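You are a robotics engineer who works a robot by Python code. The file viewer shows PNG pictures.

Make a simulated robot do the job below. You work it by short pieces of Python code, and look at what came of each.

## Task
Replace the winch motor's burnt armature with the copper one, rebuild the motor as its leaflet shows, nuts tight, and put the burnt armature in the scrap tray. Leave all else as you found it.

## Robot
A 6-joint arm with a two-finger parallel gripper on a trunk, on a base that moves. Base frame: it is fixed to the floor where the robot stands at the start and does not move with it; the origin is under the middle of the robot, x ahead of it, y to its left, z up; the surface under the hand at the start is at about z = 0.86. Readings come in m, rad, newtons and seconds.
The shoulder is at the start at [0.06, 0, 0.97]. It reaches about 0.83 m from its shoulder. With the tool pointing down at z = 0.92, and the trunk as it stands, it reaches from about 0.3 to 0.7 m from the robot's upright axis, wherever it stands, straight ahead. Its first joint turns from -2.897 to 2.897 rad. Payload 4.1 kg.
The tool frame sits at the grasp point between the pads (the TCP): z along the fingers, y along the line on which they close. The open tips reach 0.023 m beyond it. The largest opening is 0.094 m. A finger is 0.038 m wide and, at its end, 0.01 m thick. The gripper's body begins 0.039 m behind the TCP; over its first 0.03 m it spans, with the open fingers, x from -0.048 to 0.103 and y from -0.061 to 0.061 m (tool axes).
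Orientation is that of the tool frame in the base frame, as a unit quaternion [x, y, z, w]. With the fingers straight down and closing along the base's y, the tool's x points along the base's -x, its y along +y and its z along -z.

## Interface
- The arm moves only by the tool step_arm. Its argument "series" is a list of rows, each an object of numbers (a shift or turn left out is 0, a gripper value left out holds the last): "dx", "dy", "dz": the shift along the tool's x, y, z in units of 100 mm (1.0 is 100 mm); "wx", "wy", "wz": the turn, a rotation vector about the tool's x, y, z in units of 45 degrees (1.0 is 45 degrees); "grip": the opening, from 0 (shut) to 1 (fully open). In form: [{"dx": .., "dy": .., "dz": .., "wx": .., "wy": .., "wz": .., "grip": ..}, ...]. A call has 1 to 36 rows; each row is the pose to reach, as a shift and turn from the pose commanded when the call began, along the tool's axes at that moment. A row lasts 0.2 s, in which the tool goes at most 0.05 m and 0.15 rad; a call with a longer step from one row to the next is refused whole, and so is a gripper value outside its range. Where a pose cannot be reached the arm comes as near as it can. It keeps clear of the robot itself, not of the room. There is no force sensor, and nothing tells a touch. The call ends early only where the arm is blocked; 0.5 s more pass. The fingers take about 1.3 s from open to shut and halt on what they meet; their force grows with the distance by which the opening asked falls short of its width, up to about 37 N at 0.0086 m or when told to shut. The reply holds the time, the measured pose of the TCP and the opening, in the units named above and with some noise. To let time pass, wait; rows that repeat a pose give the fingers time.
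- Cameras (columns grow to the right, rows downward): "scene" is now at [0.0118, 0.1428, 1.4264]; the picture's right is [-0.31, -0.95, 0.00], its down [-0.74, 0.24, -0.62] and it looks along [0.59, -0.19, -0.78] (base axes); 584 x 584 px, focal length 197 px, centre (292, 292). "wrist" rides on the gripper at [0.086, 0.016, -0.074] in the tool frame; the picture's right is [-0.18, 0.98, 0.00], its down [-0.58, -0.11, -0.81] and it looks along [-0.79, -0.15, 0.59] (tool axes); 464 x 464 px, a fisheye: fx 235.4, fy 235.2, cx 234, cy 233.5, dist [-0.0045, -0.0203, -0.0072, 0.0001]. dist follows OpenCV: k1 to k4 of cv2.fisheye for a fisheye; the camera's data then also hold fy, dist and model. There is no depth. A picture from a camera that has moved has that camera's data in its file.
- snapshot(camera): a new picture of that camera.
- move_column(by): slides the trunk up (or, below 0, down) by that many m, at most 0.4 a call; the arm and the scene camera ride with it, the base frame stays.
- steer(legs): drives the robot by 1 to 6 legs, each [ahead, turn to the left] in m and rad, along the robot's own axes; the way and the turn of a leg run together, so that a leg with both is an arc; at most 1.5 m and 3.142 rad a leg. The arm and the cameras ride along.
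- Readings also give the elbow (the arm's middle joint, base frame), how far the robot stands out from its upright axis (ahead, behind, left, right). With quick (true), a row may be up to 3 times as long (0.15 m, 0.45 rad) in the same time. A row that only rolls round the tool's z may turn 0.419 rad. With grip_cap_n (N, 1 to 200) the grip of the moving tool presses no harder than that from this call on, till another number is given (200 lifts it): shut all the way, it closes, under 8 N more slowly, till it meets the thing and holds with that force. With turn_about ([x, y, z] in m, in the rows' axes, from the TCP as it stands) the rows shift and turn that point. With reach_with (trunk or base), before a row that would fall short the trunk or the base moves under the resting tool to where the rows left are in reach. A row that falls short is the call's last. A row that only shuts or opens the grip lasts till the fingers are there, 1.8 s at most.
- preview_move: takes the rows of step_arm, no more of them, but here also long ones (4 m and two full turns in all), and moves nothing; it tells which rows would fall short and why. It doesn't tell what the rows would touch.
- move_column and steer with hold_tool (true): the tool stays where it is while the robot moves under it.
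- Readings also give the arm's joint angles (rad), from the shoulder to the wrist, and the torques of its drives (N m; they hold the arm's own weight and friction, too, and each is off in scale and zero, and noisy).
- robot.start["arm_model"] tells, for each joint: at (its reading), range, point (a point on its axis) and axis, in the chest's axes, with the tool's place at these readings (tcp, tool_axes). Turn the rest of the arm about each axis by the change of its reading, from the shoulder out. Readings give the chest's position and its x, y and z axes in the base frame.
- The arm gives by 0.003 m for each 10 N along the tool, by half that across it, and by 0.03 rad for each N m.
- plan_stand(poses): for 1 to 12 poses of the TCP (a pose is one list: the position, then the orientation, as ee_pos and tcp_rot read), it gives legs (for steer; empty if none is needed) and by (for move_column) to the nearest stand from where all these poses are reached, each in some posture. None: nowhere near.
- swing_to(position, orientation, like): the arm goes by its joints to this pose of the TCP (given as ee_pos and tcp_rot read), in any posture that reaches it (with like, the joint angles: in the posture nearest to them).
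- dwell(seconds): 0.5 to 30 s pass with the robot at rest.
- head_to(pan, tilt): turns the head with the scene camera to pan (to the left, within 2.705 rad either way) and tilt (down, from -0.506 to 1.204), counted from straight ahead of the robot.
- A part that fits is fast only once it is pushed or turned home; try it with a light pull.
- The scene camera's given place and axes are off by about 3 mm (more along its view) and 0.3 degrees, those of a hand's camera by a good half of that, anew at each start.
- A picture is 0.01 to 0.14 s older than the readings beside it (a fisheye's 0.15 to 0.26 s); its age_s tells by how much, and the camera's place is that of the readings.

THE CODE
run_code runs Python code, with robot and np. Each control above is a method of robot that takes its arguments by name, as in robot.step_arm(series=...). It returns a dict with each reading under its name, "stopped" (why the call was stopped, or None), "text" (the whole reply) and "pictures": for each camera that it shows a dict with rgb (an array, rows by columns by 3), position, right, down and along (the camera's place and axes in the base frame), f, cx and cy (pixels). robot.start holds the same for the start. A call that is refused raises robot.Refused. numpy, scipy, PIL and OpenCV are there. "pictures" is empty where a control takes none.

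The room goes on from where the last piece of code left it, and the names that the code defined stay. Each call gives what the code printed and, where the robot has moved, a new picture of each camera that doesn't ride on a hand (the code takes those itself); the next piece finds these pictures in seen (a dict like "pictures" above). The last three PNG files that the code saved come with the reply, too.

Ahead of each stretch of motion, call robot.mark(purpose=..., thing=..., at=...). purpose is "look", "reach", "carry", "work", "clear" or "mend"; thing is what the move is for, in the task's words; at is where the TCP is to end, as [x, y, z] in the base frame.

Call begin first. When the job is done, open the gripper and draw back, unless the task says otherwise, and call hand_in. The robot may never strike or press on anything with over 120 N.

Request:
begin()

```text
The code runs in /workdir/runs/start0.
clock: 0.0
ee_pos: [0.4209, -0.0853, 1.0623]
tcp_rot: [0.0, 1.0, 0.001, 0.0]
opening: 0.0937
joint angles: [0.234, -0.003, 0.0, 1.808, 0.0, 1.335, -0.234]
joint torques: [-0.05, -10.39, 0.94, -6.93, 0.09, 0.11, 0.04]
elbow: [0.0935, -0.008, 1.2821]
trunk travel left (down, up): [-0.4, 0.19]
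robot x, y, heading: [-0.0013, 0.0008, 0.002]
stands out: [0.469, 0.255, 0.273, 0.268]
chest position: [-0.0001, -0.0004, 0.9697]
chest axes: [[1.0, 0.0, 0.0], [0.0, 1.0, 0.0], [0.0, 0.0, 1.0]]
head pan, tilt: [-0.318, 0.899]
at 0 s; pictures: scene
```

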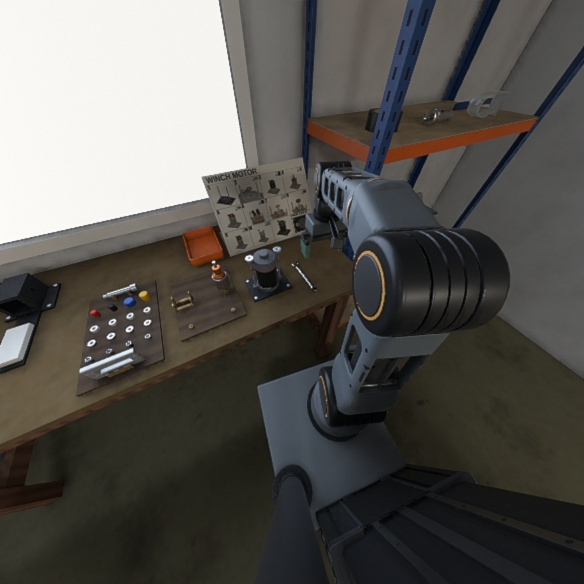

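```python
from PIL import Image
import cv2, json
print(robot.start.keys())
print(robot.start['arm_model'])
r=robot.snapshot(camera='scene'); 
print(r['text'])
p=r['pictures']['scene']
print({k:v for k,v in p.items() if k!='rgb'})
im=Image.fromarray(p['rgb']); im.crop((150,140,350,350)).resize((1000,1050),Image.BICUBIC).save('a.png')
r=robot.snapshot(camera='wrist'); w=r['pictures']['wrist']
print({k:v for k,v in w.items() if k!='rgb'})
Image.fromarray(w['rgb']).resize((928,928),Image.BICUBIC).save('b.png')
```

```text
dict_keys(['stopped', 'text', 'clock', 'ee_pos', 'tcp_rot', 'opening', 'joint angles', 'joint torques', 'elbow', 'trunk travel left (down, up)', 'robot x, y, heading', 'stands out', 'chest position', 'chest axes', 'head pan, tilt', 'pictures', 'arm_model'])
{'at': [0.23475, -0.00279, 0.0, 1.80834, -0.00035, 1.33605, -0.23422], 'range': [[-2.86234, 2.86234], [-1.46608, 2.05949], [0.0, 0.0], [0.03491, 2.56563], [-2.86234, 2.86234], [-2.00713, 2.00713], [-3.00197, 3.00197]], 'point': [[0.06, 0.0, -0.1608], [0.06, 0.0, 0.0001], [0.0598, 0.0, 0.0937], [0.0944, -0.0083, 0.3123], [0.2046, -0.0346, 0.3225], [0.4212, -0.0864, 0.2692], [0.4212, -0.0864, 0.1992]], 'axis': [[0.0, 0.0, -1.0], [0.2325, 0.9726, 0.0], [0.0, 0.0, 0.0], [0.2325, 0.9726, 0.0], [0.9459, -0.2261, -0.2325], [0.2324, 0.9726, -0.0003], [0.0, -0.0003, -1.0]], 'slides': [False, False, False, False, False, False, False], 'tcp': [0.4212, -0.0865, 0.0922], 'tool_axes': [[-1.0, 0.0004, 0.0], [0.0004, 1.0, -0.0003], [0.0, -0.0003, -1.0]]}
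taken
{'position': array([0.0118, 0.1428, 1.4264]), 'right': array([-0.3123, -0.95  ,  0.    ]), 'down': array([-0.7435,  0.2444, -0.6225]), 'along': array([ 0.5914, -0.1944, -0.7826]), 'f': 196.6, 'cx': 292.0, 'cy': 292.0, 'age_s': 0.03}
{'position': array([ 0.3342, -0.0707,  1.1366]), 'right': array([ 1.850e-01,  9.827e-01, -9.000e-04]), 'down': array([ 0.5819, -0.1088,  0.806 ]), 'along': array([ 0.792 , -0.1497, -0.592 ]), 'f': 235.4, 'cx': 234.0, 'cy': 233.5, 'fy': 235.2, 'dist': array([-0.0045, -0.0203, -0.0072,  0.0001]), 'model': 'fisheye', 'age_s': 0.208}
at 0 s; pictures: a.png, b.png
```

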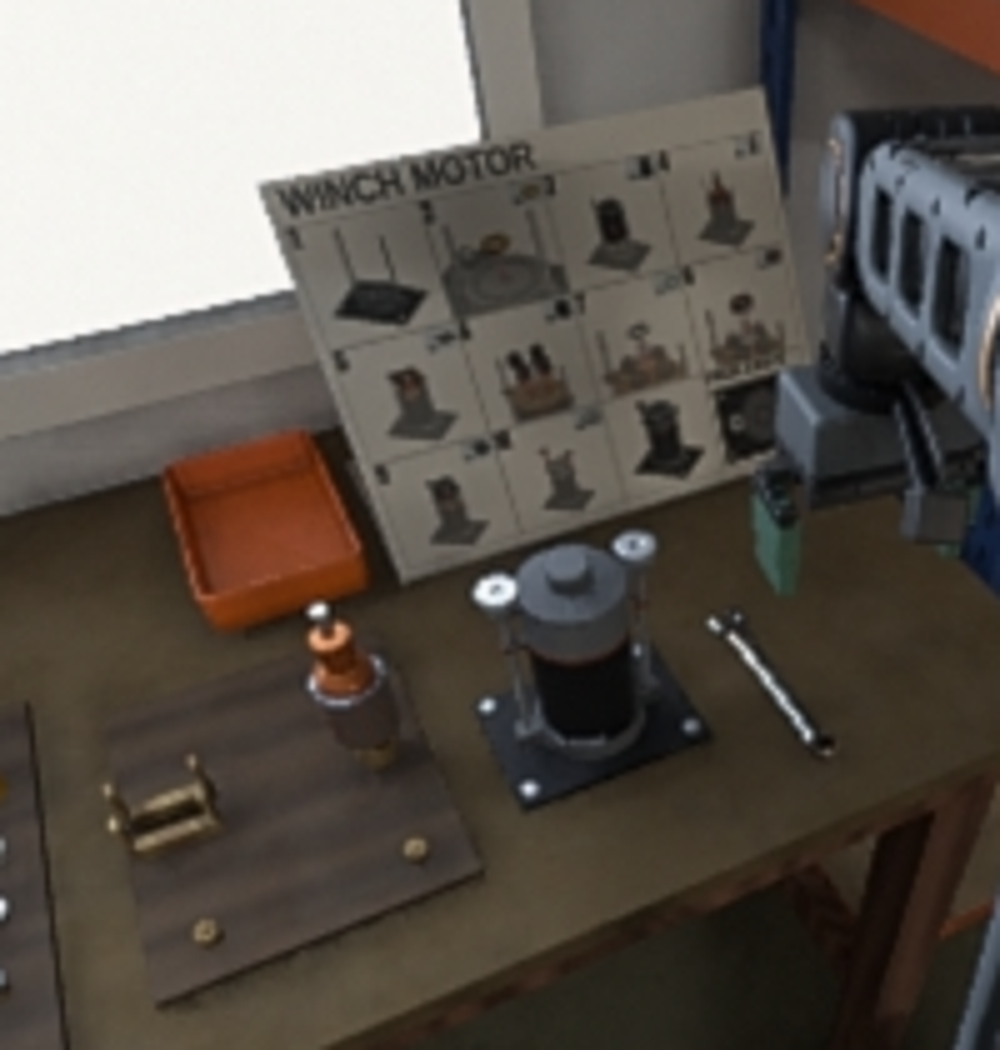

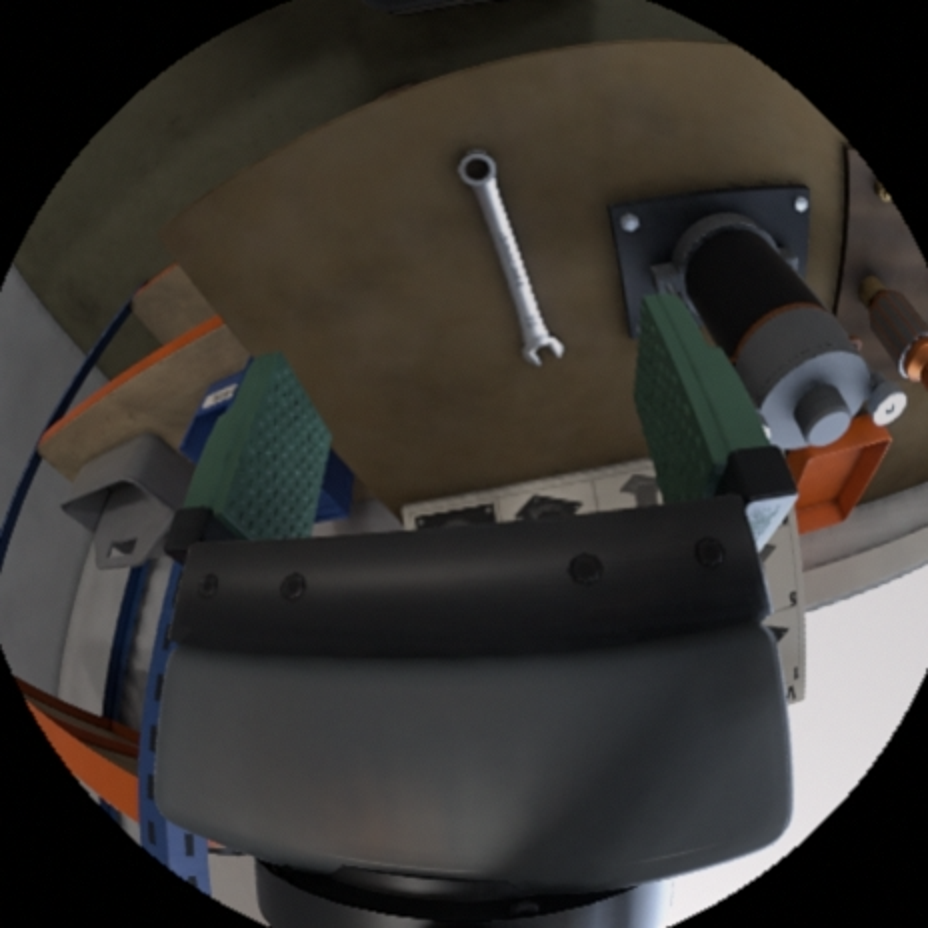

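```python
from scipy.spatial.transform import Rotation as Rot
from scipy.optimize import least_squares
np.set_printoptions(precision=4,suppress=True)
def ray(p,u,v):
    x=(u-p['cx'])/p['f']; y=(v-p['cy'])/p.get('fy',p['f'])
    if p.get('model')=='fisheye':
        td=np.hypot(x,y); k=p['dist']; t=td
        for i in range(20):
            f=t*(1+k[0]*t**2+k[1]*t**4+k[2]*t**6+k[3]*t**8)-td
            df=1+3*k[0]*t**2+5*k[1]*t**4+7*k[2]*t**6+9*k[3]*t**8
            t-=f/df
        s=np.sin(t)/max(td,1e-9)
        d=np.array([x*s,y*s,np.cos(t)])
    else:
        d=np.array([x,y,1.]); d/=np.linalg.norm(d)
    return d[0]*np.array(p['right'])+d[1]*np.array(p['down'])+d[2]*np.array(p['along'])
def onz(p,u,v,z):
    d=ray(p,u,v); o=np.array(p['position']); return o+d*(z-o[2])/d[2]
def proj(p,P):
    P=np.asarray(P,float); q=P-np.array(p['position'])
    x=q@np.array(p['right']);y=q@np.array(p['down']);z=q@np.array(p['along'])
    if p.get('model')=='fisheye':
        r=np.hypot(x,y); t=np.arctan2(r,z); k=p['dist']
        td=t*(1+k[0]*t**2+k[1]*t**4+k[2]*t**6+k[3]*t**8)
        s=td/np.maximum(r,1e-9)
        return np.stack([p['cx']+p['f']*x*s,p['cy']+p['fy']*y*s],-1)
    return np.stack([p['cx']+p['f']*x/z,p['cy']+p['f']*y/z],-1)
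def tri(obs):
    A=np.zeros((3,3));b=np.zeros(3)
    for p,u,v in obs:
        d=ray(p,u,v);M=np.eye(3)-np.outer(d,d);A+=M;b+=M@np.array(p['position'])
    X=np.linalg.solve(A,b)
    return X,[np.round(proj(p,X)-[u,v],1) for p,u,v in obs]
def snap(cam='wrist',n=4):
    ps=[robot.snapshot(camera=cam)['pictures'][cam] for i in range(n)]
    p=dict(ps[-1]); p['rgb']=np.mean([q['rgb'].astype(float) for q in ps],0).round().astype(np.uint8)
    for k in ['position','right','down','along']:
        p[k]=np.mean([q[k] for q in ps],0)
    return p
def crop(p,box,name,s=6,gain=1.0,grid=True,pts=None):
    from PIL import ImageDraw
    x0,y0,x1,y1=box
    a=np.clip(255*(p['rgb']/255.)**(1/gain),0,255).astype(np.uint8)
    im=Image.fromarray(a).crop(box).resize(((x1-x0)*s,(y1-y0)*s),Image.BICUBIC)
    d=ImageDraw.Draw(im)
    if grid:
        st=10 if s>=5 else 20
        for x in range(-(-x0//st)*st,x1,st):
            X=(x-x0+.5)*s; d.line([(X,0),(X,8)],fill='yellow'); d.text((X+2,8),str(x),fill='yellow')
        for y in range(-(-y0//st)*st,y1,st):
            Y=(y-y0+.5)*s; d.line([(0,Y),(8,Y)],fill='yellow'); d.text((10,Y-5),str(y),fill='yellow')
    if pts is not None:
        for u,v in pts:
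            X=(u-x0+.5)*s;Y=(v-y0+.5)*s; d.ellipse([X-1.5,Y-1.5,X+1.5,Y+1.5],fill=(0,255,0))
    im.save(name)
def virt(p,target,name=None,fov=50,N=900,up=(0,0,1),gain=1.0,pts=None):
    from PIL import ImageDraw
    o=np.array(p['position']); a=np.array(target)-o; a/=np.linalg.norm(a)
    r=np.cross(a,up); r/=np.linalg.norm(r); dn=np.cross(a,r)
    f=N/2/np.tan(np.radians(fov/2))
    U,V=np.meshgrid(np.arange(N),np.arange(N))
    P=o+a+((U-N/2)/f)[...,None]*r+((V-N/2)/f)[...,None]*dn
    m=proj(p,P).astype(np.float32)
    img=cv2.remap(p['rgb'],m[...,0],m[...,1],cv2.INTER_CUBIC)
    img=np.clip(255*(img/255.)**(1/gain),0,255).astype(np.uint8)
    q=dict(rgb=img,position=o,right=r,down=dn,along=a,f=f,cx=N/2,cy=N/2)
    if name:
        im=Image.fromarray(img)
        if pts is not None:
            d=ImageDraw.Draw(im)
            for X,Y in proj(q,np.array(pts).reshape(-1,3)): d.ellipse([X-1.2,Y-1.2,X+1.2,Y+1.2],fill=(0,255,0))
        im.save(name)
    return q
S0=snap('scene',8); W0=snap('wrist',6)
crop(S0,(160,230,330,350),'a.png',6,1.4)
crop(W0,(290,70,464,280),'b.png',5,1.3)
crop(S0,(195,150,320,260),'c.png',9,1.3)
for n,(u,v) in dict(leafBL=(230.5,256),trayFL=(193,266),trayFR=(223,257),boardFR=(246,314),boardFL=(182,340),boardBL=(171,284),plFL=(255,301),plFR=(292,287),plBL=(245,281),span1=(315,289),span2=(294,263),cu=(225,293)).items():
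    print(n,onz(S0,u,v,0.86))
print(tri([(S0,314.5,289),(W0,238.5,84)]))
```

```text
leafBL [0.7109 0.192  0.86  ]
trayFL [0.6969 0.3463 0.86  ]
trayFR [0.7144 0.2233 0.86  ]
boardFR [0.3981 0.1795 0.86  ]
boardFL [0.3661 0.3833 0.86  ]
boardBL [0.6205 0.4273 0.86  ]
plFL [0.4421 0.1397 0.86  ]
plFR [ 0.4626 -0.0054  0.86  ]
plBL [0.5478 0.1572 0.86  ]
span1 [ 0.4266 -0.0838  0.86  ]
span2 [ 0.584  -0.0541  0.86  ]
cu [0.5121 0.2369 0.86  ]
(array([ 0.417 , -0.0793,  0.8712]), [array([0.6, 0.3]), array([1.9, 1.2])])
at 0 s; pictures: a.png, b.png, c.png
```

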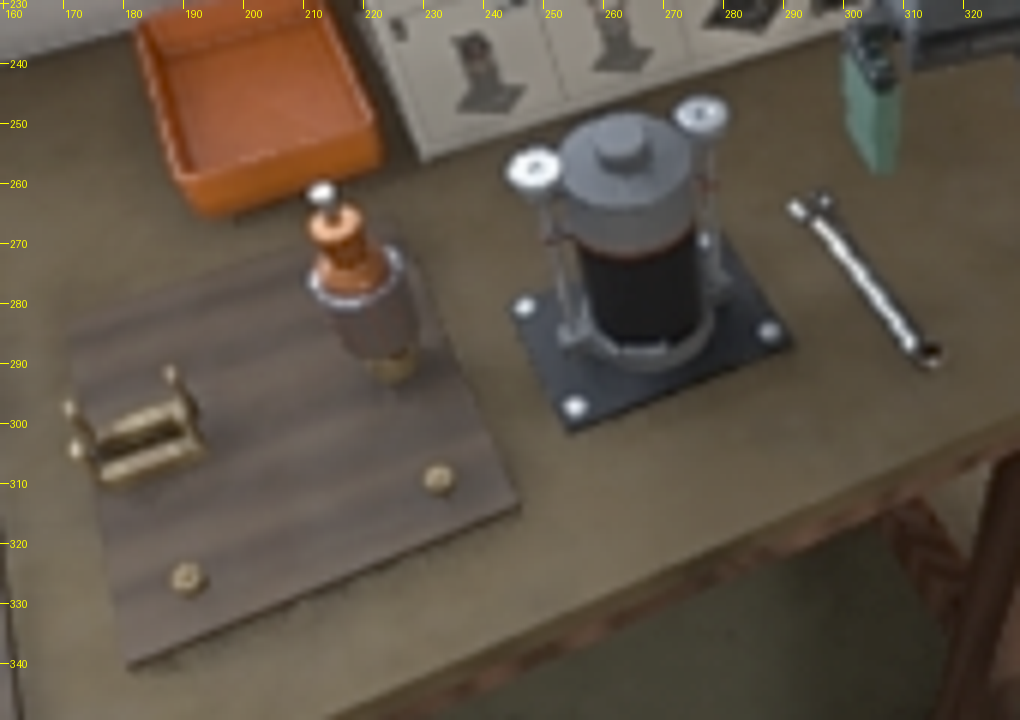

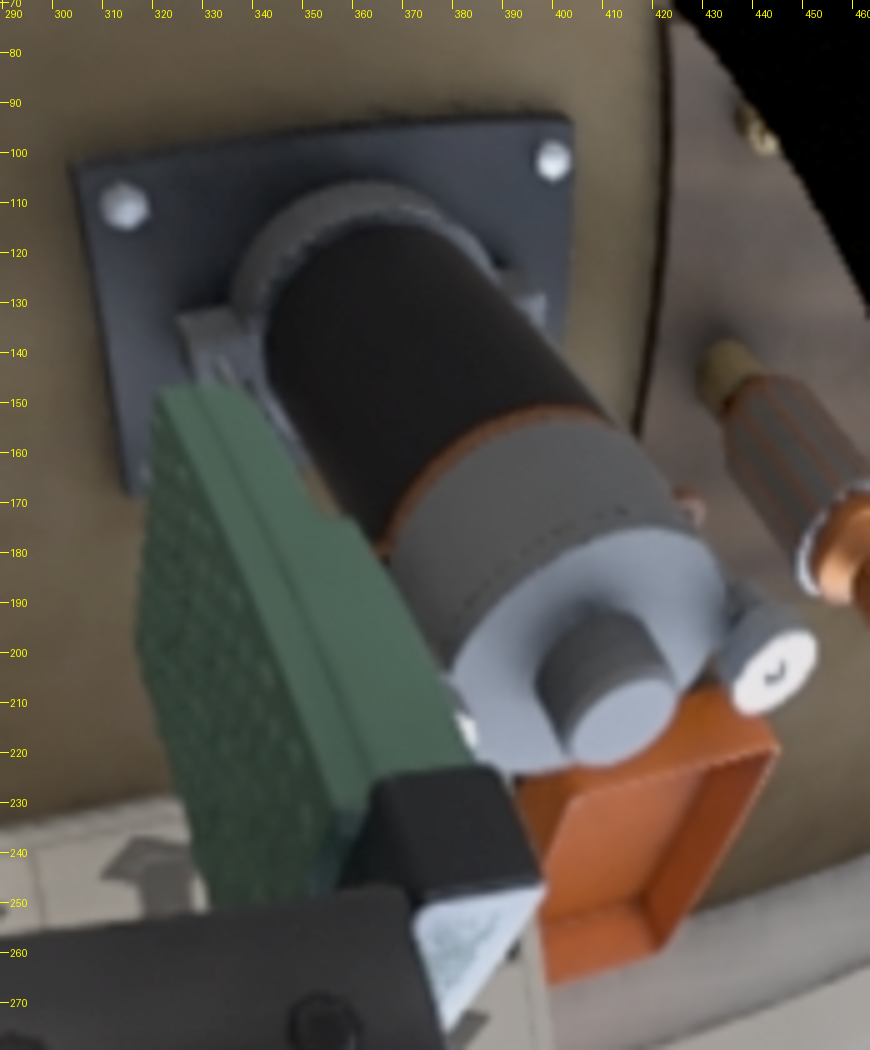

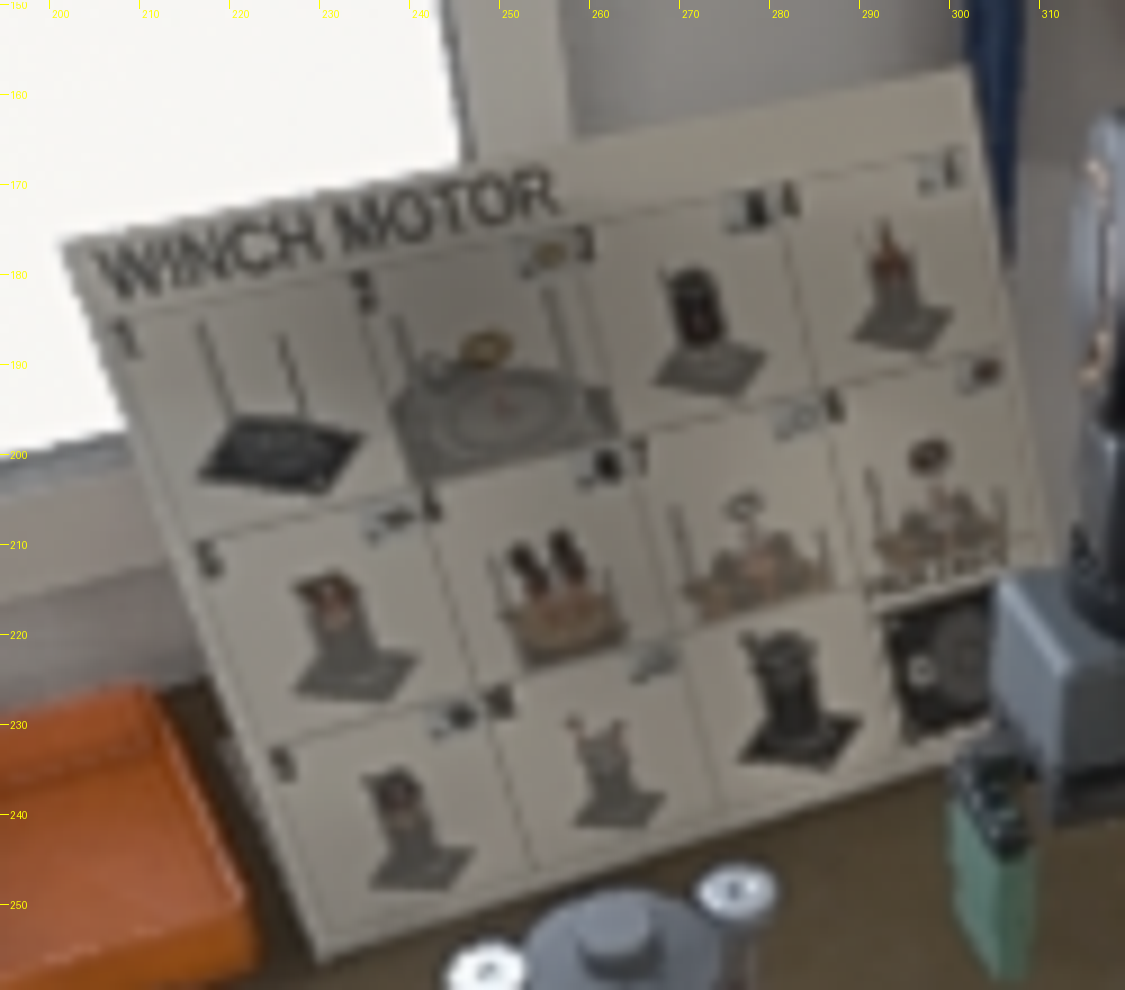

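```python
r=robot.snapshot(camera='wrist'); print(r.keys())
ps=[robot.snapshot(camera='wrist')['pictures']['wrist'] for i in range(6)]
for q in ps: print(q['position'],q['along'])
print('leafTL',tri([(S0,201.5,177),(W0,401.5,350)]))
print('knob',tri([(S0,263.5,252.5),(W0,414,213.5)]))
print('nutL',tri([(S0,248.5,257.3),(W0,444.5,204)]))
print('boltFR',tri([(S0,287.7,284.5),(W0,314.5,111)]))
print('boltFL',tri([(S0,255.2,297),(W0,400,101.5)]))
print('pegR',tri([(S0,232.5,309),(W0,442,96.5)]))
crop(S0,(280,0,584,330),'a.png',3,1.3)
crop(W0,(0,100,260,464),'b.png',3,1.3)
```

```text
dict_keys(['stopped', 'text', 'taken', 'pictures'])
[ 0.3342 -0.0707  1.1366] [ 0.792  -0.1497 -0.592 ]
[ 0.3342 -0.0707  1.1366] [ 0.792  -0.1497 -0.592 ]
[ 0.3342 -0.0707  1.1366] [ 0.792  -0.1497 -0.592 ]
[ 0.3342 -0.0707  1.1366] [ 0.792  -0.1497 -0.592 ]
[ 0.3342 -0.0707  1.1366] [ 0.792  -0.1497 -0.592 ]
[ 0.3342 -0.0707  1.1366] [ 0.792  -0.1497 -0.592 ]
leafTL (array([0.8553, 0.2149, 1.1248]), [array([-0., -0.]), array([-0.1, -0. ])])
knob (array([0.4988, 0.0772, 1.0162]), [array([0.1, 0.7]), array([0. , 2.2])])
nutL (array([0.4937, 0.1262, 1.013 ]), [array([0.2, 1. ]), array([0.2, 2.8])])
boltFR (array([0.4647, 0.0074, 0.8715]), [array([0.8, 0.9]), array([2.2, 3. ])])
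boltFL (array([0.4448, 0.134 , 0.8719]), [array([0.7, 1. ]), array([1.5, 2.9])])
pegR (array([0.4155, 0.2163, 0.8781]), [array([0.6, 0.8]), array([1., 2.])])
at 0 s; pictures: a.png, b.png
```

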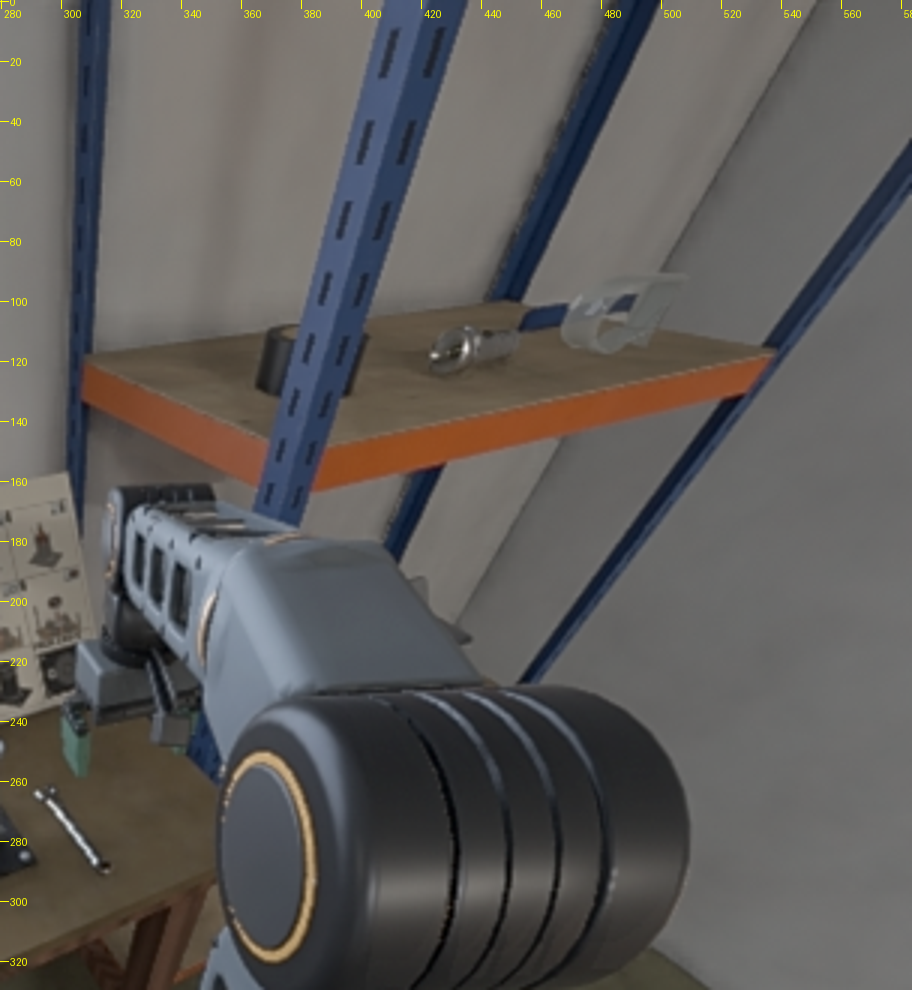

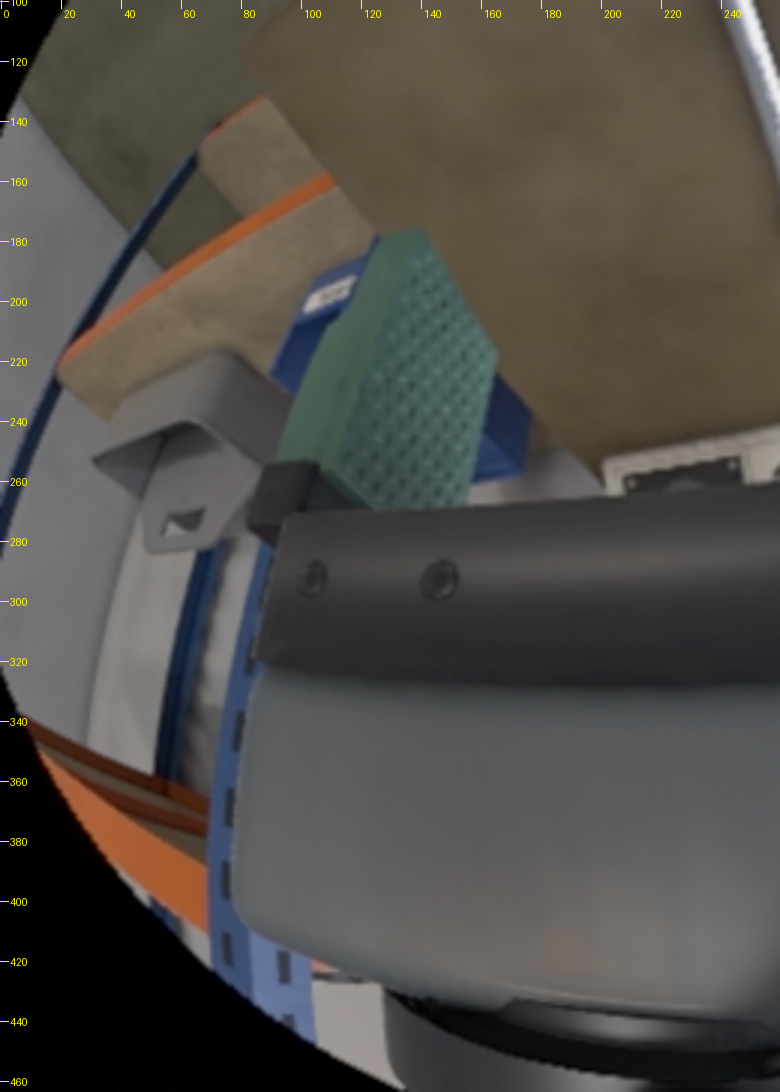

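```python
R_DOWN=Rot.from_quat([0,1,0,0])
def Rtool(yaw=0,pitch=0,roll=0):
    # yaw about base z (deg), pitch: fingers lean forward (deg), roll: about the heading axis
    return Rot.from_euler('z',yaw,degrees=True)*Rot.from_euler('x',roll,degrees=True)*Rot.from_euler('y',-pitch,degrees=True)*R_DOWN
st=dict(pos=np.array(robot.start['ee_pos']),R=Rot.from_quat(robot.start['tcp_rot']),grip=1.0,last=robot.start)
# camera in tool frame
Rm=st['R']
CAM_P=Rm.inv().apply(W0['position']-st['pos']); CAM_R=np.array([Rm.inv().apply(W0[k]) for k in ['right','down','along']])
print(CAM_P,CAM_R)
def camat(pos,R):
    q={k:W0[k] for k in ['f','fy','cx','cy','dist','model']}
    q['position']=pos+R.apply(CAM_P)
    for k,v in zip(['right','down','along'],CAM_R): q[k]=R.apply(v)
    return q
def tool_from_cam(p):
    M=np.array([p['right'],p['down'],p['along']]).T@CAM_R
    R=Rot.from_matrix(M); return np.array(p['position'])-R.apply(CAM_P),R
BL=np.array([0.7109,0.192,0.86]);TL=np.array([0.8553,0.2149,1.1248]); ex=np.array([0.14,-0.99,0])
n=np.cross(ex,TL-BL);n/=np.linalg.norm(n)
def onplane(p,u,v,P0,n):
    d=ray(p,u,v);o=np.array(p['position']);return o+d*((P0-o)@n)/(d@n)
TR=onplane(S0,302,157,BL,n);print(TR,n,np.linalg.norm(TR-TL))
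G=np.array([BL+(TL-BL)*a+(TR-TL)*b for a in np.linspace(0,0.89,13) for b in np.linspace(0,1,17)])
ims=[]
for pitch,c,yaw in [(42,(0.55,0.0,1.12),12),(38,(0.58,0.0,1.12),15),(45,(0.55,0.0,1.10),15)]:
    R=Rtool(yaw,pitch); pos=np.array(c)-R.apply(CAM_P); print(pos)
    im=W0['rgb'].copy()
    for u,v in proj(camat(pos,R),G): cv2.circle(im,(int(u),int(v)),1,(255,255,0),-1)
    ims.append(im)
Image.fromarray(np.hstack(ims)).save('a.png')
```

```text
[ 0.0867  0.0147 -0.0743] [[-0.185   0.9827  0.0029]
 [-0.5819 -0.1072 -0.8062]
 [-0.792  -0.1509  0.5917]]
[ 0.917  -0.1994  1.1304] [-0.8668 -0.1226  0.4833] 0.4188869180932399
[0.6647 0.0093 1.1228]
[0.694  0.0153 1.1149]
[0.6638 0.0152 1.1088]
at 0 s; pictures: a.png
```

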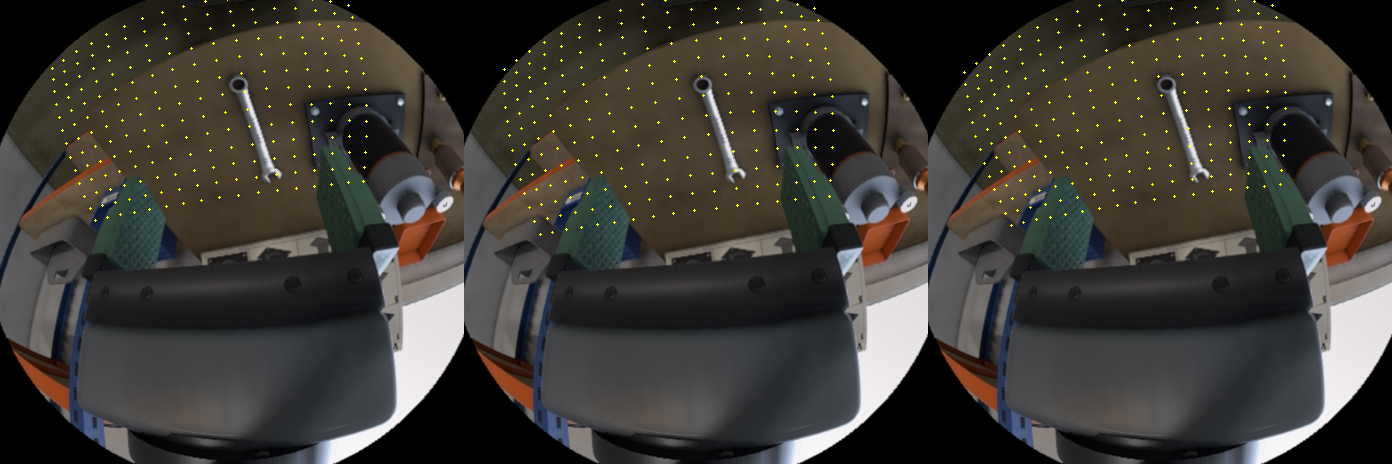

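```python
from scipy.spatial.transform import Slerp
st['pos']=np.array([0.4208,-0.0862,1.0622]); st['R']=R_DOWN
LOG=[]
def rows_for(poses):
    out=[]
    for pos,R,g in poses:
        d=st['R'].inv().apply(np.array(pos)-st['pos'])/0.1
        w=(st['R'].inv()*R).as_rotvec()/(np.pi/4)
        row=dict(dx=d[0],dy=d[1],dz=d[2],wx=w[0],wy=w[1],wz=w[2])
        if g is not None: row['grip']=float(np.clip(g,0,1))
        out.append({k:float(v) for k,v in row.items()})
    return out
def plan(wps,v=0.035,w=0.13,start=None):
    # wps: list of dict(p,R,g,v,w,n,hold)
    P,R,g=start or (st['pos'],st['R'],st['grip']); out=[]
    for wp in wps:
        P2=np.array(wp.get('p',P),float);R2=wp.get('R',R);g2=wp.get('g',g)
        rv=(R.inv()*R2).as_rotvec(); ang=np.linalg.norm(rv)
        n=int(max(np.ceil(np.linalg.norm(P2-P)/wp.get('v',v)-1e-6),np.ceil(ang/wp.get('w',w)-1e-6),wp.get('n',1)))
        for i in range(1,n+1):
            t=i/n
            out.append((P+(P2-P)*t,R*Rot.from_rotvec(rv*t),g2 if wp.get('gnow') else g+(g2-g)*t))
        for i in range(wp.get('hold',0)): out.append(out[-1])
        P,R,g=P2,R2,g2
    return out
def show(r):
    Rm=Rot.from_quat(r['tcp_rot'])
    print('t',r['clock'],'pos',r['ee_pos'],'err',np.round((np.array(r['ee_pos'])-st['pos'])*1000,1),'rerr',np.round((Rm*st['R'].inv()).as_rotvec(degrees=True),2),'open',r['opening'],'stop',r['stopped'])
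    print('   q',r['joint angles'],'tq',r['joint torques'])
def run(poses,quiet=False,**kw):
    r=None
    while poses:
        ch,poses=poses[:36],poses[36:]
        r=robot.step_arm(series=rows_for(ch),**kw)
        st['pos'],st['R']=np.array(ch[-1][0]),ch[-1][1]
        if ch[-1][2] is not None: st['grip']=ch[-1][2]
        st['last']=r; LOG.append((st['pos'].copy(),st['R'],r))
        if not quiet or r['stopped']: show(r)
        if r['stopped']: print(r['text']); break
    return r
def move(*wps,v=0.035,w=0.13,**kw): return run(plan(wps,v,w),**kw)
def prev(*wps):
    ps=plan(wps,v=0.2,w=0.5)
    print(robot.preview_move(series=rows_for(ps))['text'])
R1=Rtool(10,35); p1=np.array([0.58,-0.005,1.112])-R1.apply(CAM_P); print(p1)
prev(dict(p=p1,R=R1))
robot.mark(purpose='look',thing='leaflet',at=p1.tolist())
r=move(dict(p=p1,R=R1))
print(r['text'], r['pictures'].keys())
W1=snap('wrist',8)
C=(BL+TR)/2
def rect(p,name,N=1400,box=(-0.02,1.02,-0.02,1.02),gain=1.3):
    a0,a1,b0,b1=box
    H=int(N*(a1-a0)*0.3025/((b1-b0)*0.419))
    A,B=np.meshgrid(np.linspace(a1,a0,H),np.linspace(b0,b1,N),indexing='ij')
    P=BL+A[...,None]*(TL-BL)+B[...,None]*(TR-TL)
    m=proj(p,P).astype(np.float32)
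    img=cv2.remap(p['rgb'],m[...,0],m[...,1],cv2.INTER_CUBIC)
    Image.fromarray(np.clip(255*(img/255.)**(1/gain),0,255).astype(np.uint8)).save(name)
rect(W1,'a.png'); Image.fromarray(W1['rgb'][::-1,::-1]).resize((928,928),Image.BICUBIC).save('b.png')
```

```text
[0.6945 0.0002 1.1009]
every row is in reach
t 2.3 pos [0.6967, -0.0003, 1.1002] err [ 2.2 -0.5 -0.7] rerr [-0.    0.2  -0.13] open 0.0937 stop None
   q [0.033, 0.574, 0.0, 1.009, 0.141, 0.969, -0.251] tq [0.52, -19.4, 0.96, -7.36, 0.24, -0.53, 0.06]
clock: 2.3
ee_pos: [0.6967, -0.0003, 1.1002]
tcp_rot: [-0.082, 0.951, 0.026, 0.298]
opening: 0.0937
joint angles: [0.033, 0.574, 0.0, 1.009, 0.141, 0.969, -0.251]
joint torques: [0.52, -19.4, 0.96, -7.36, 0.24, -0.53, 0.06]
elbow: [0.2624, -0.0114, 1.2098]
joints allow a turn about the tool's z of: [3.142, -2.618]
trunk travel left (down, up): [-0.4, 0.19]
robot x, y, heading: [-0.0013, 0.0008, 0.002]
stands out: [0.733, 0.255, 0.273, 0.268]
chest position: [-0.0003, -0.0004, 0.9698]
chest axes: [[1.0, 0.0, 0.0003], [0.0, 1.0, 0.0], [-0.0003, 0.0, 1.0]]
head pan, tilt: [-0.318, 0.899] dict_keys([])
at 2 s; pictures: scene, a.png, b.png
```

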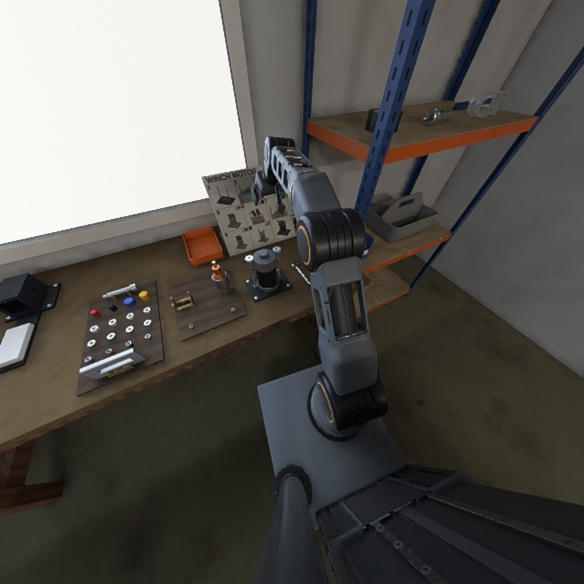

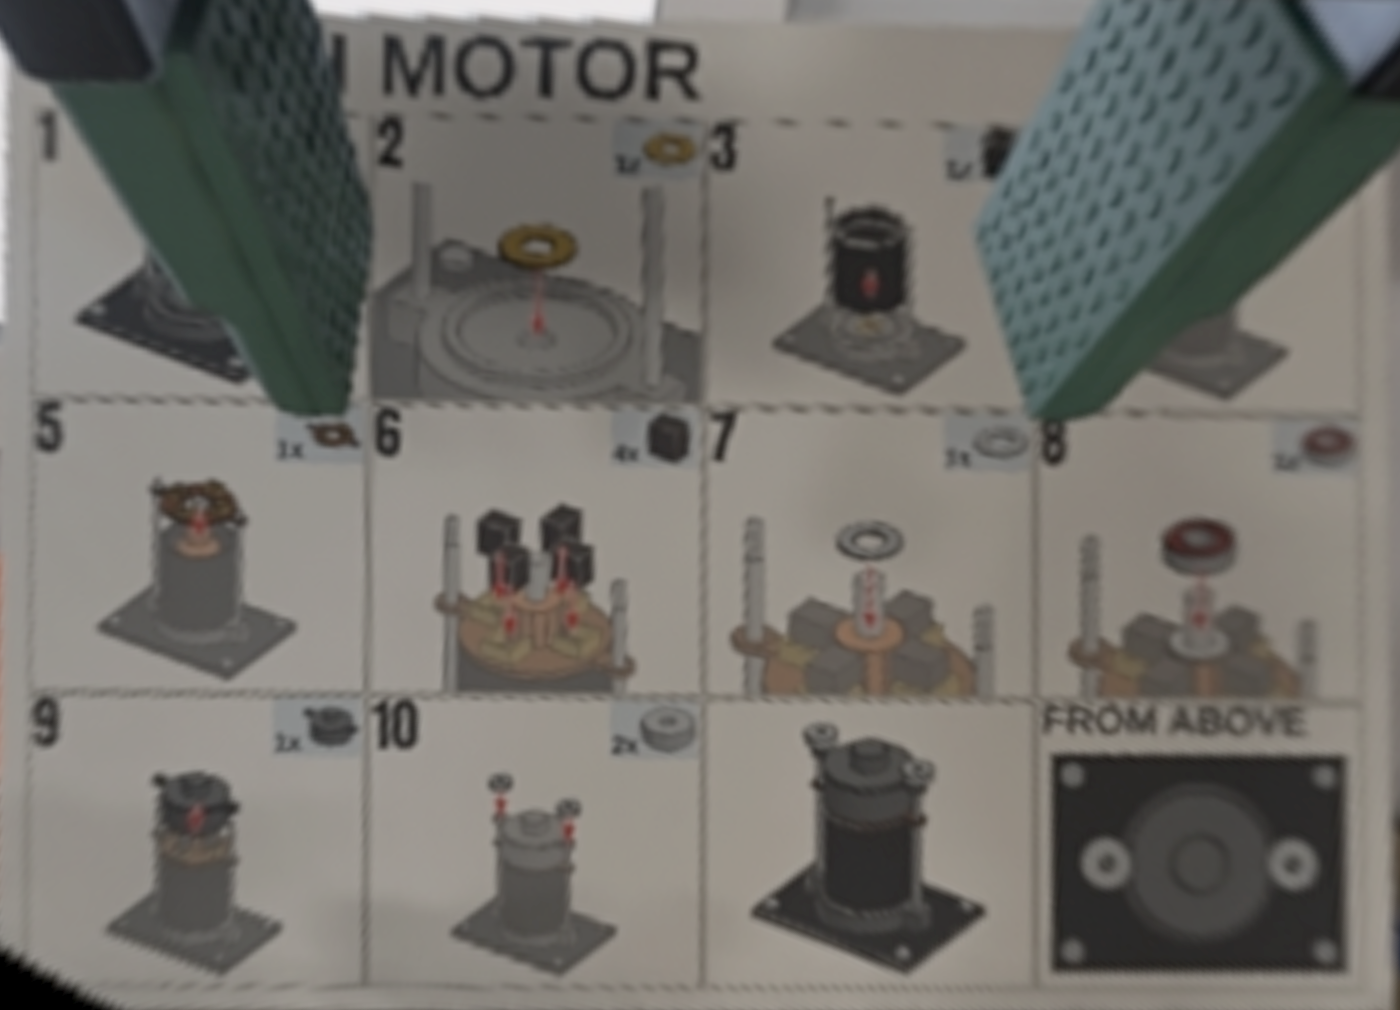

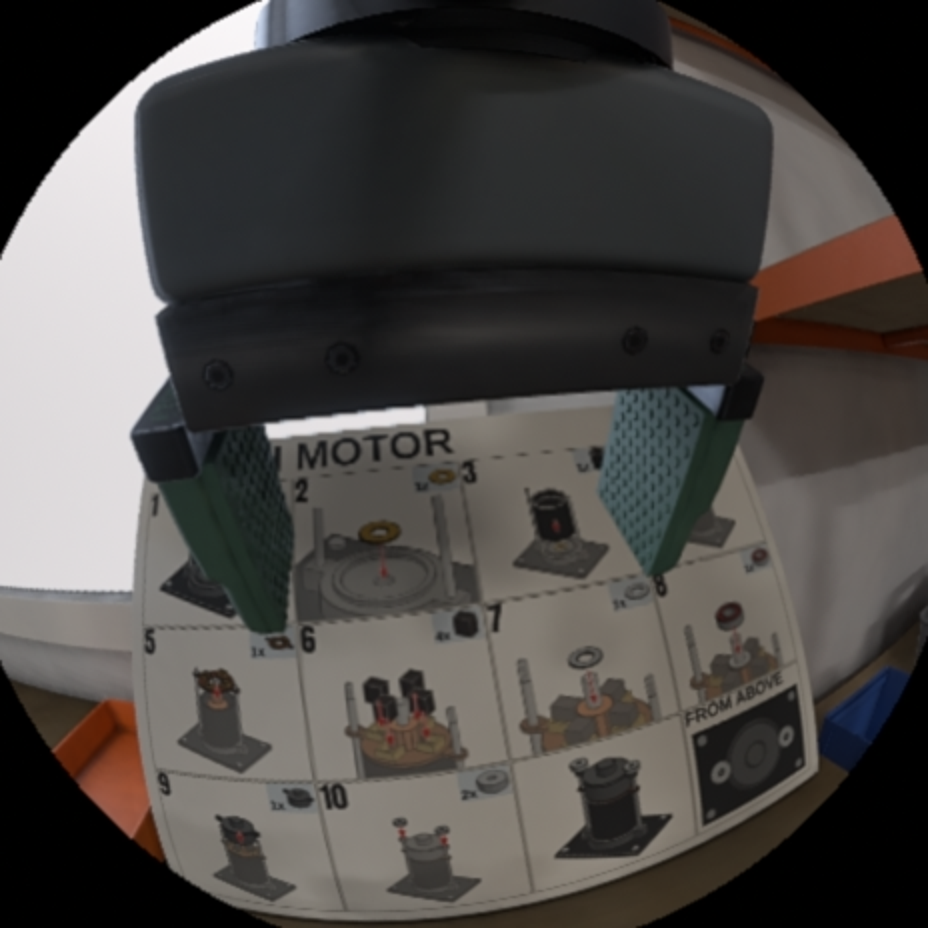

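```python
W1=snap('wrist',24)
rect(W1,'a.png',1400,(0.28,0.62,0.0,0.52),1.4)
rect(W1,'b.png',1400,(0.28,0.62,0.48,1.0),1.4)
rect(W1,'c.png',1400,(0.0,0.32,0.0,0.76),1.4)
print(tool_from_cam(W1), W1['position'])
```

```text
(array([0.6947, 0.0012, 1.0994]), Rotation.from_matrix(array([[-0.8087, -0.175 ,  0.5616],
                            [-0.1425,  0.9846,  0.1015],
                            [-0.5707,  0.002 , -0.8211]]))) [ 0.5803 -0.0042  1.1109]
at 2 s; pictures: a.png, b.png, c.png
```

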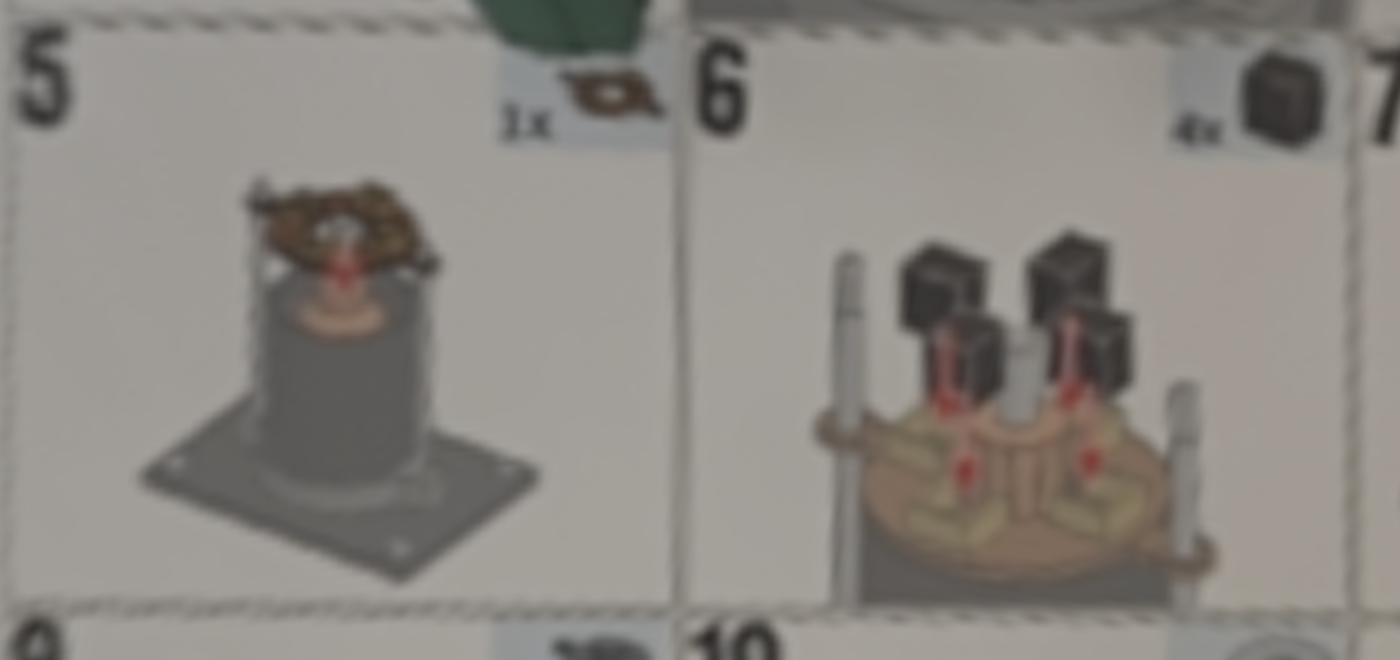

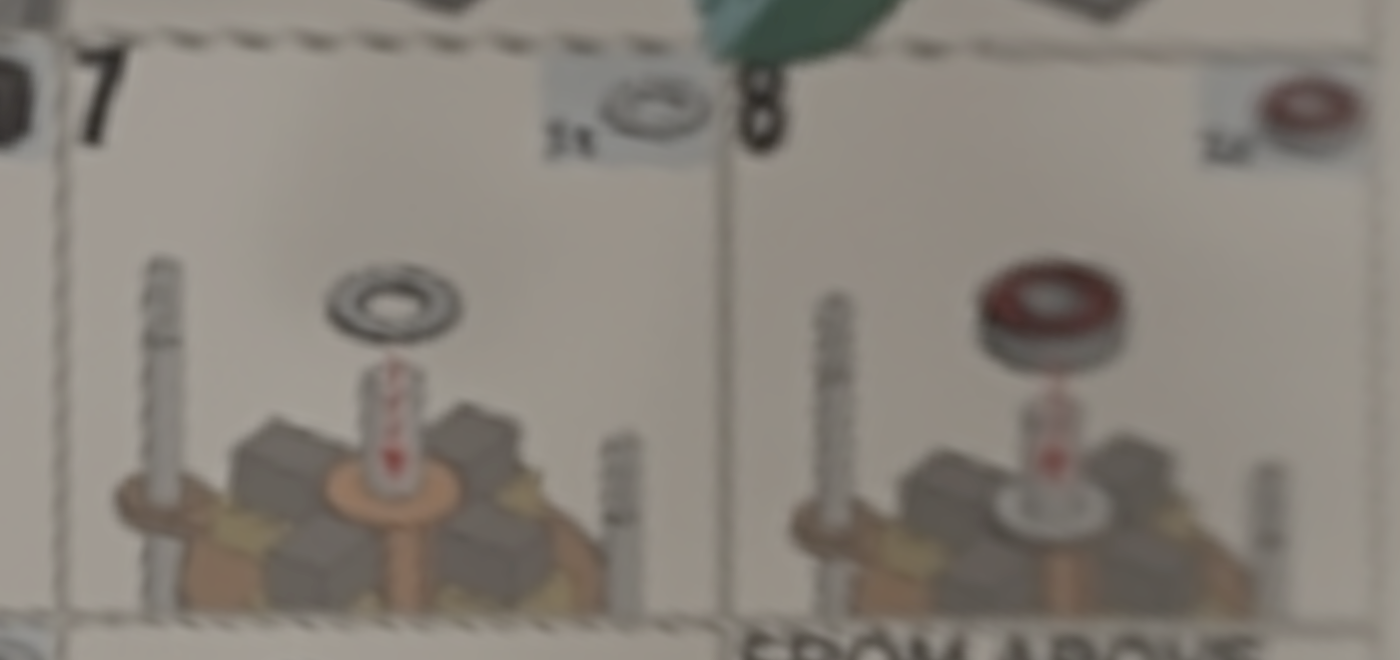

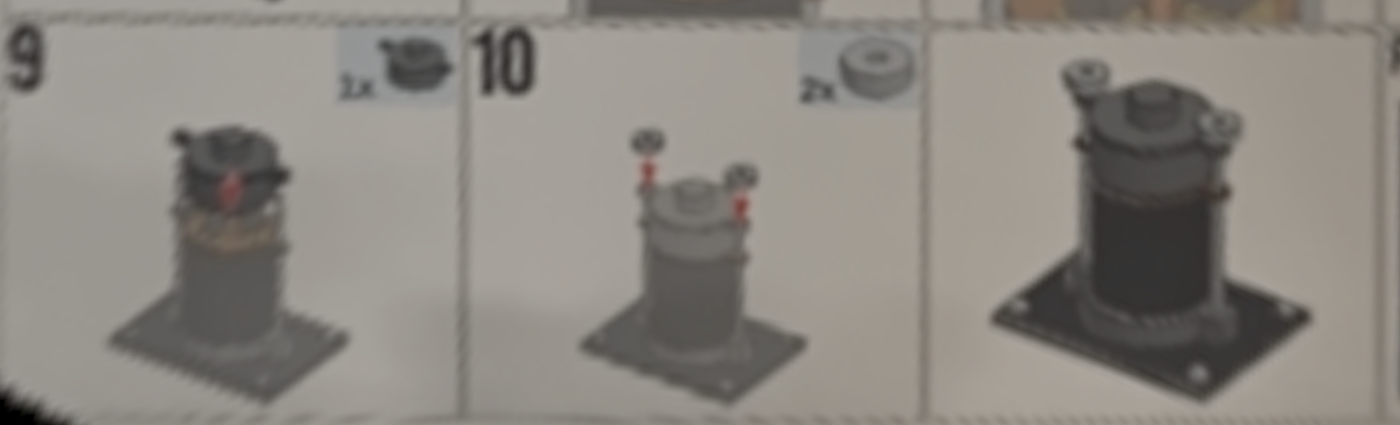

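```python
YAW0=8
robot.mark(purpose='reach',thing='left nut',at=[0.494,0.126,1.03])
r=move(dict(p=[0.494,0.126,1.10],R=Rtool(YAW0),g=0.42))
W2=snap('wrist',8); S2=snap('scene',6)
print(tool_from_cam(W2)[0])
Image.fromarray(W2['rgb'][::-1,::-1]).resize((928,928),Image.BICUBIC).save('b.png')
V=virt(W2,[0.5,0.076,0.97],'a.png',fov=50,gain=1.3,up=(1,0,0))
V=virt(W2,[0.49,0.30,0.88],'c.png',fov=55,gain=1.3,up=(1,0,0))
```

```text
t 4.2 pos [0.4953, 0.1259, 1.0983] err [ 1.3 -0.1 -1.7] rerr [-0.11 -0.12 -0.09] open 0.0395 stop None
   q [-0.283, 0.253, 0.0, 1.388, -0.003, 1.499, 0.143] tq [0.46, -14.32, 1.06, -6.88, 0.08, 0.06, -0.03]
[0.4949 0.1263 1.098 ]
at 4 s; pictures: scene, b.png, a.png, c.png
```

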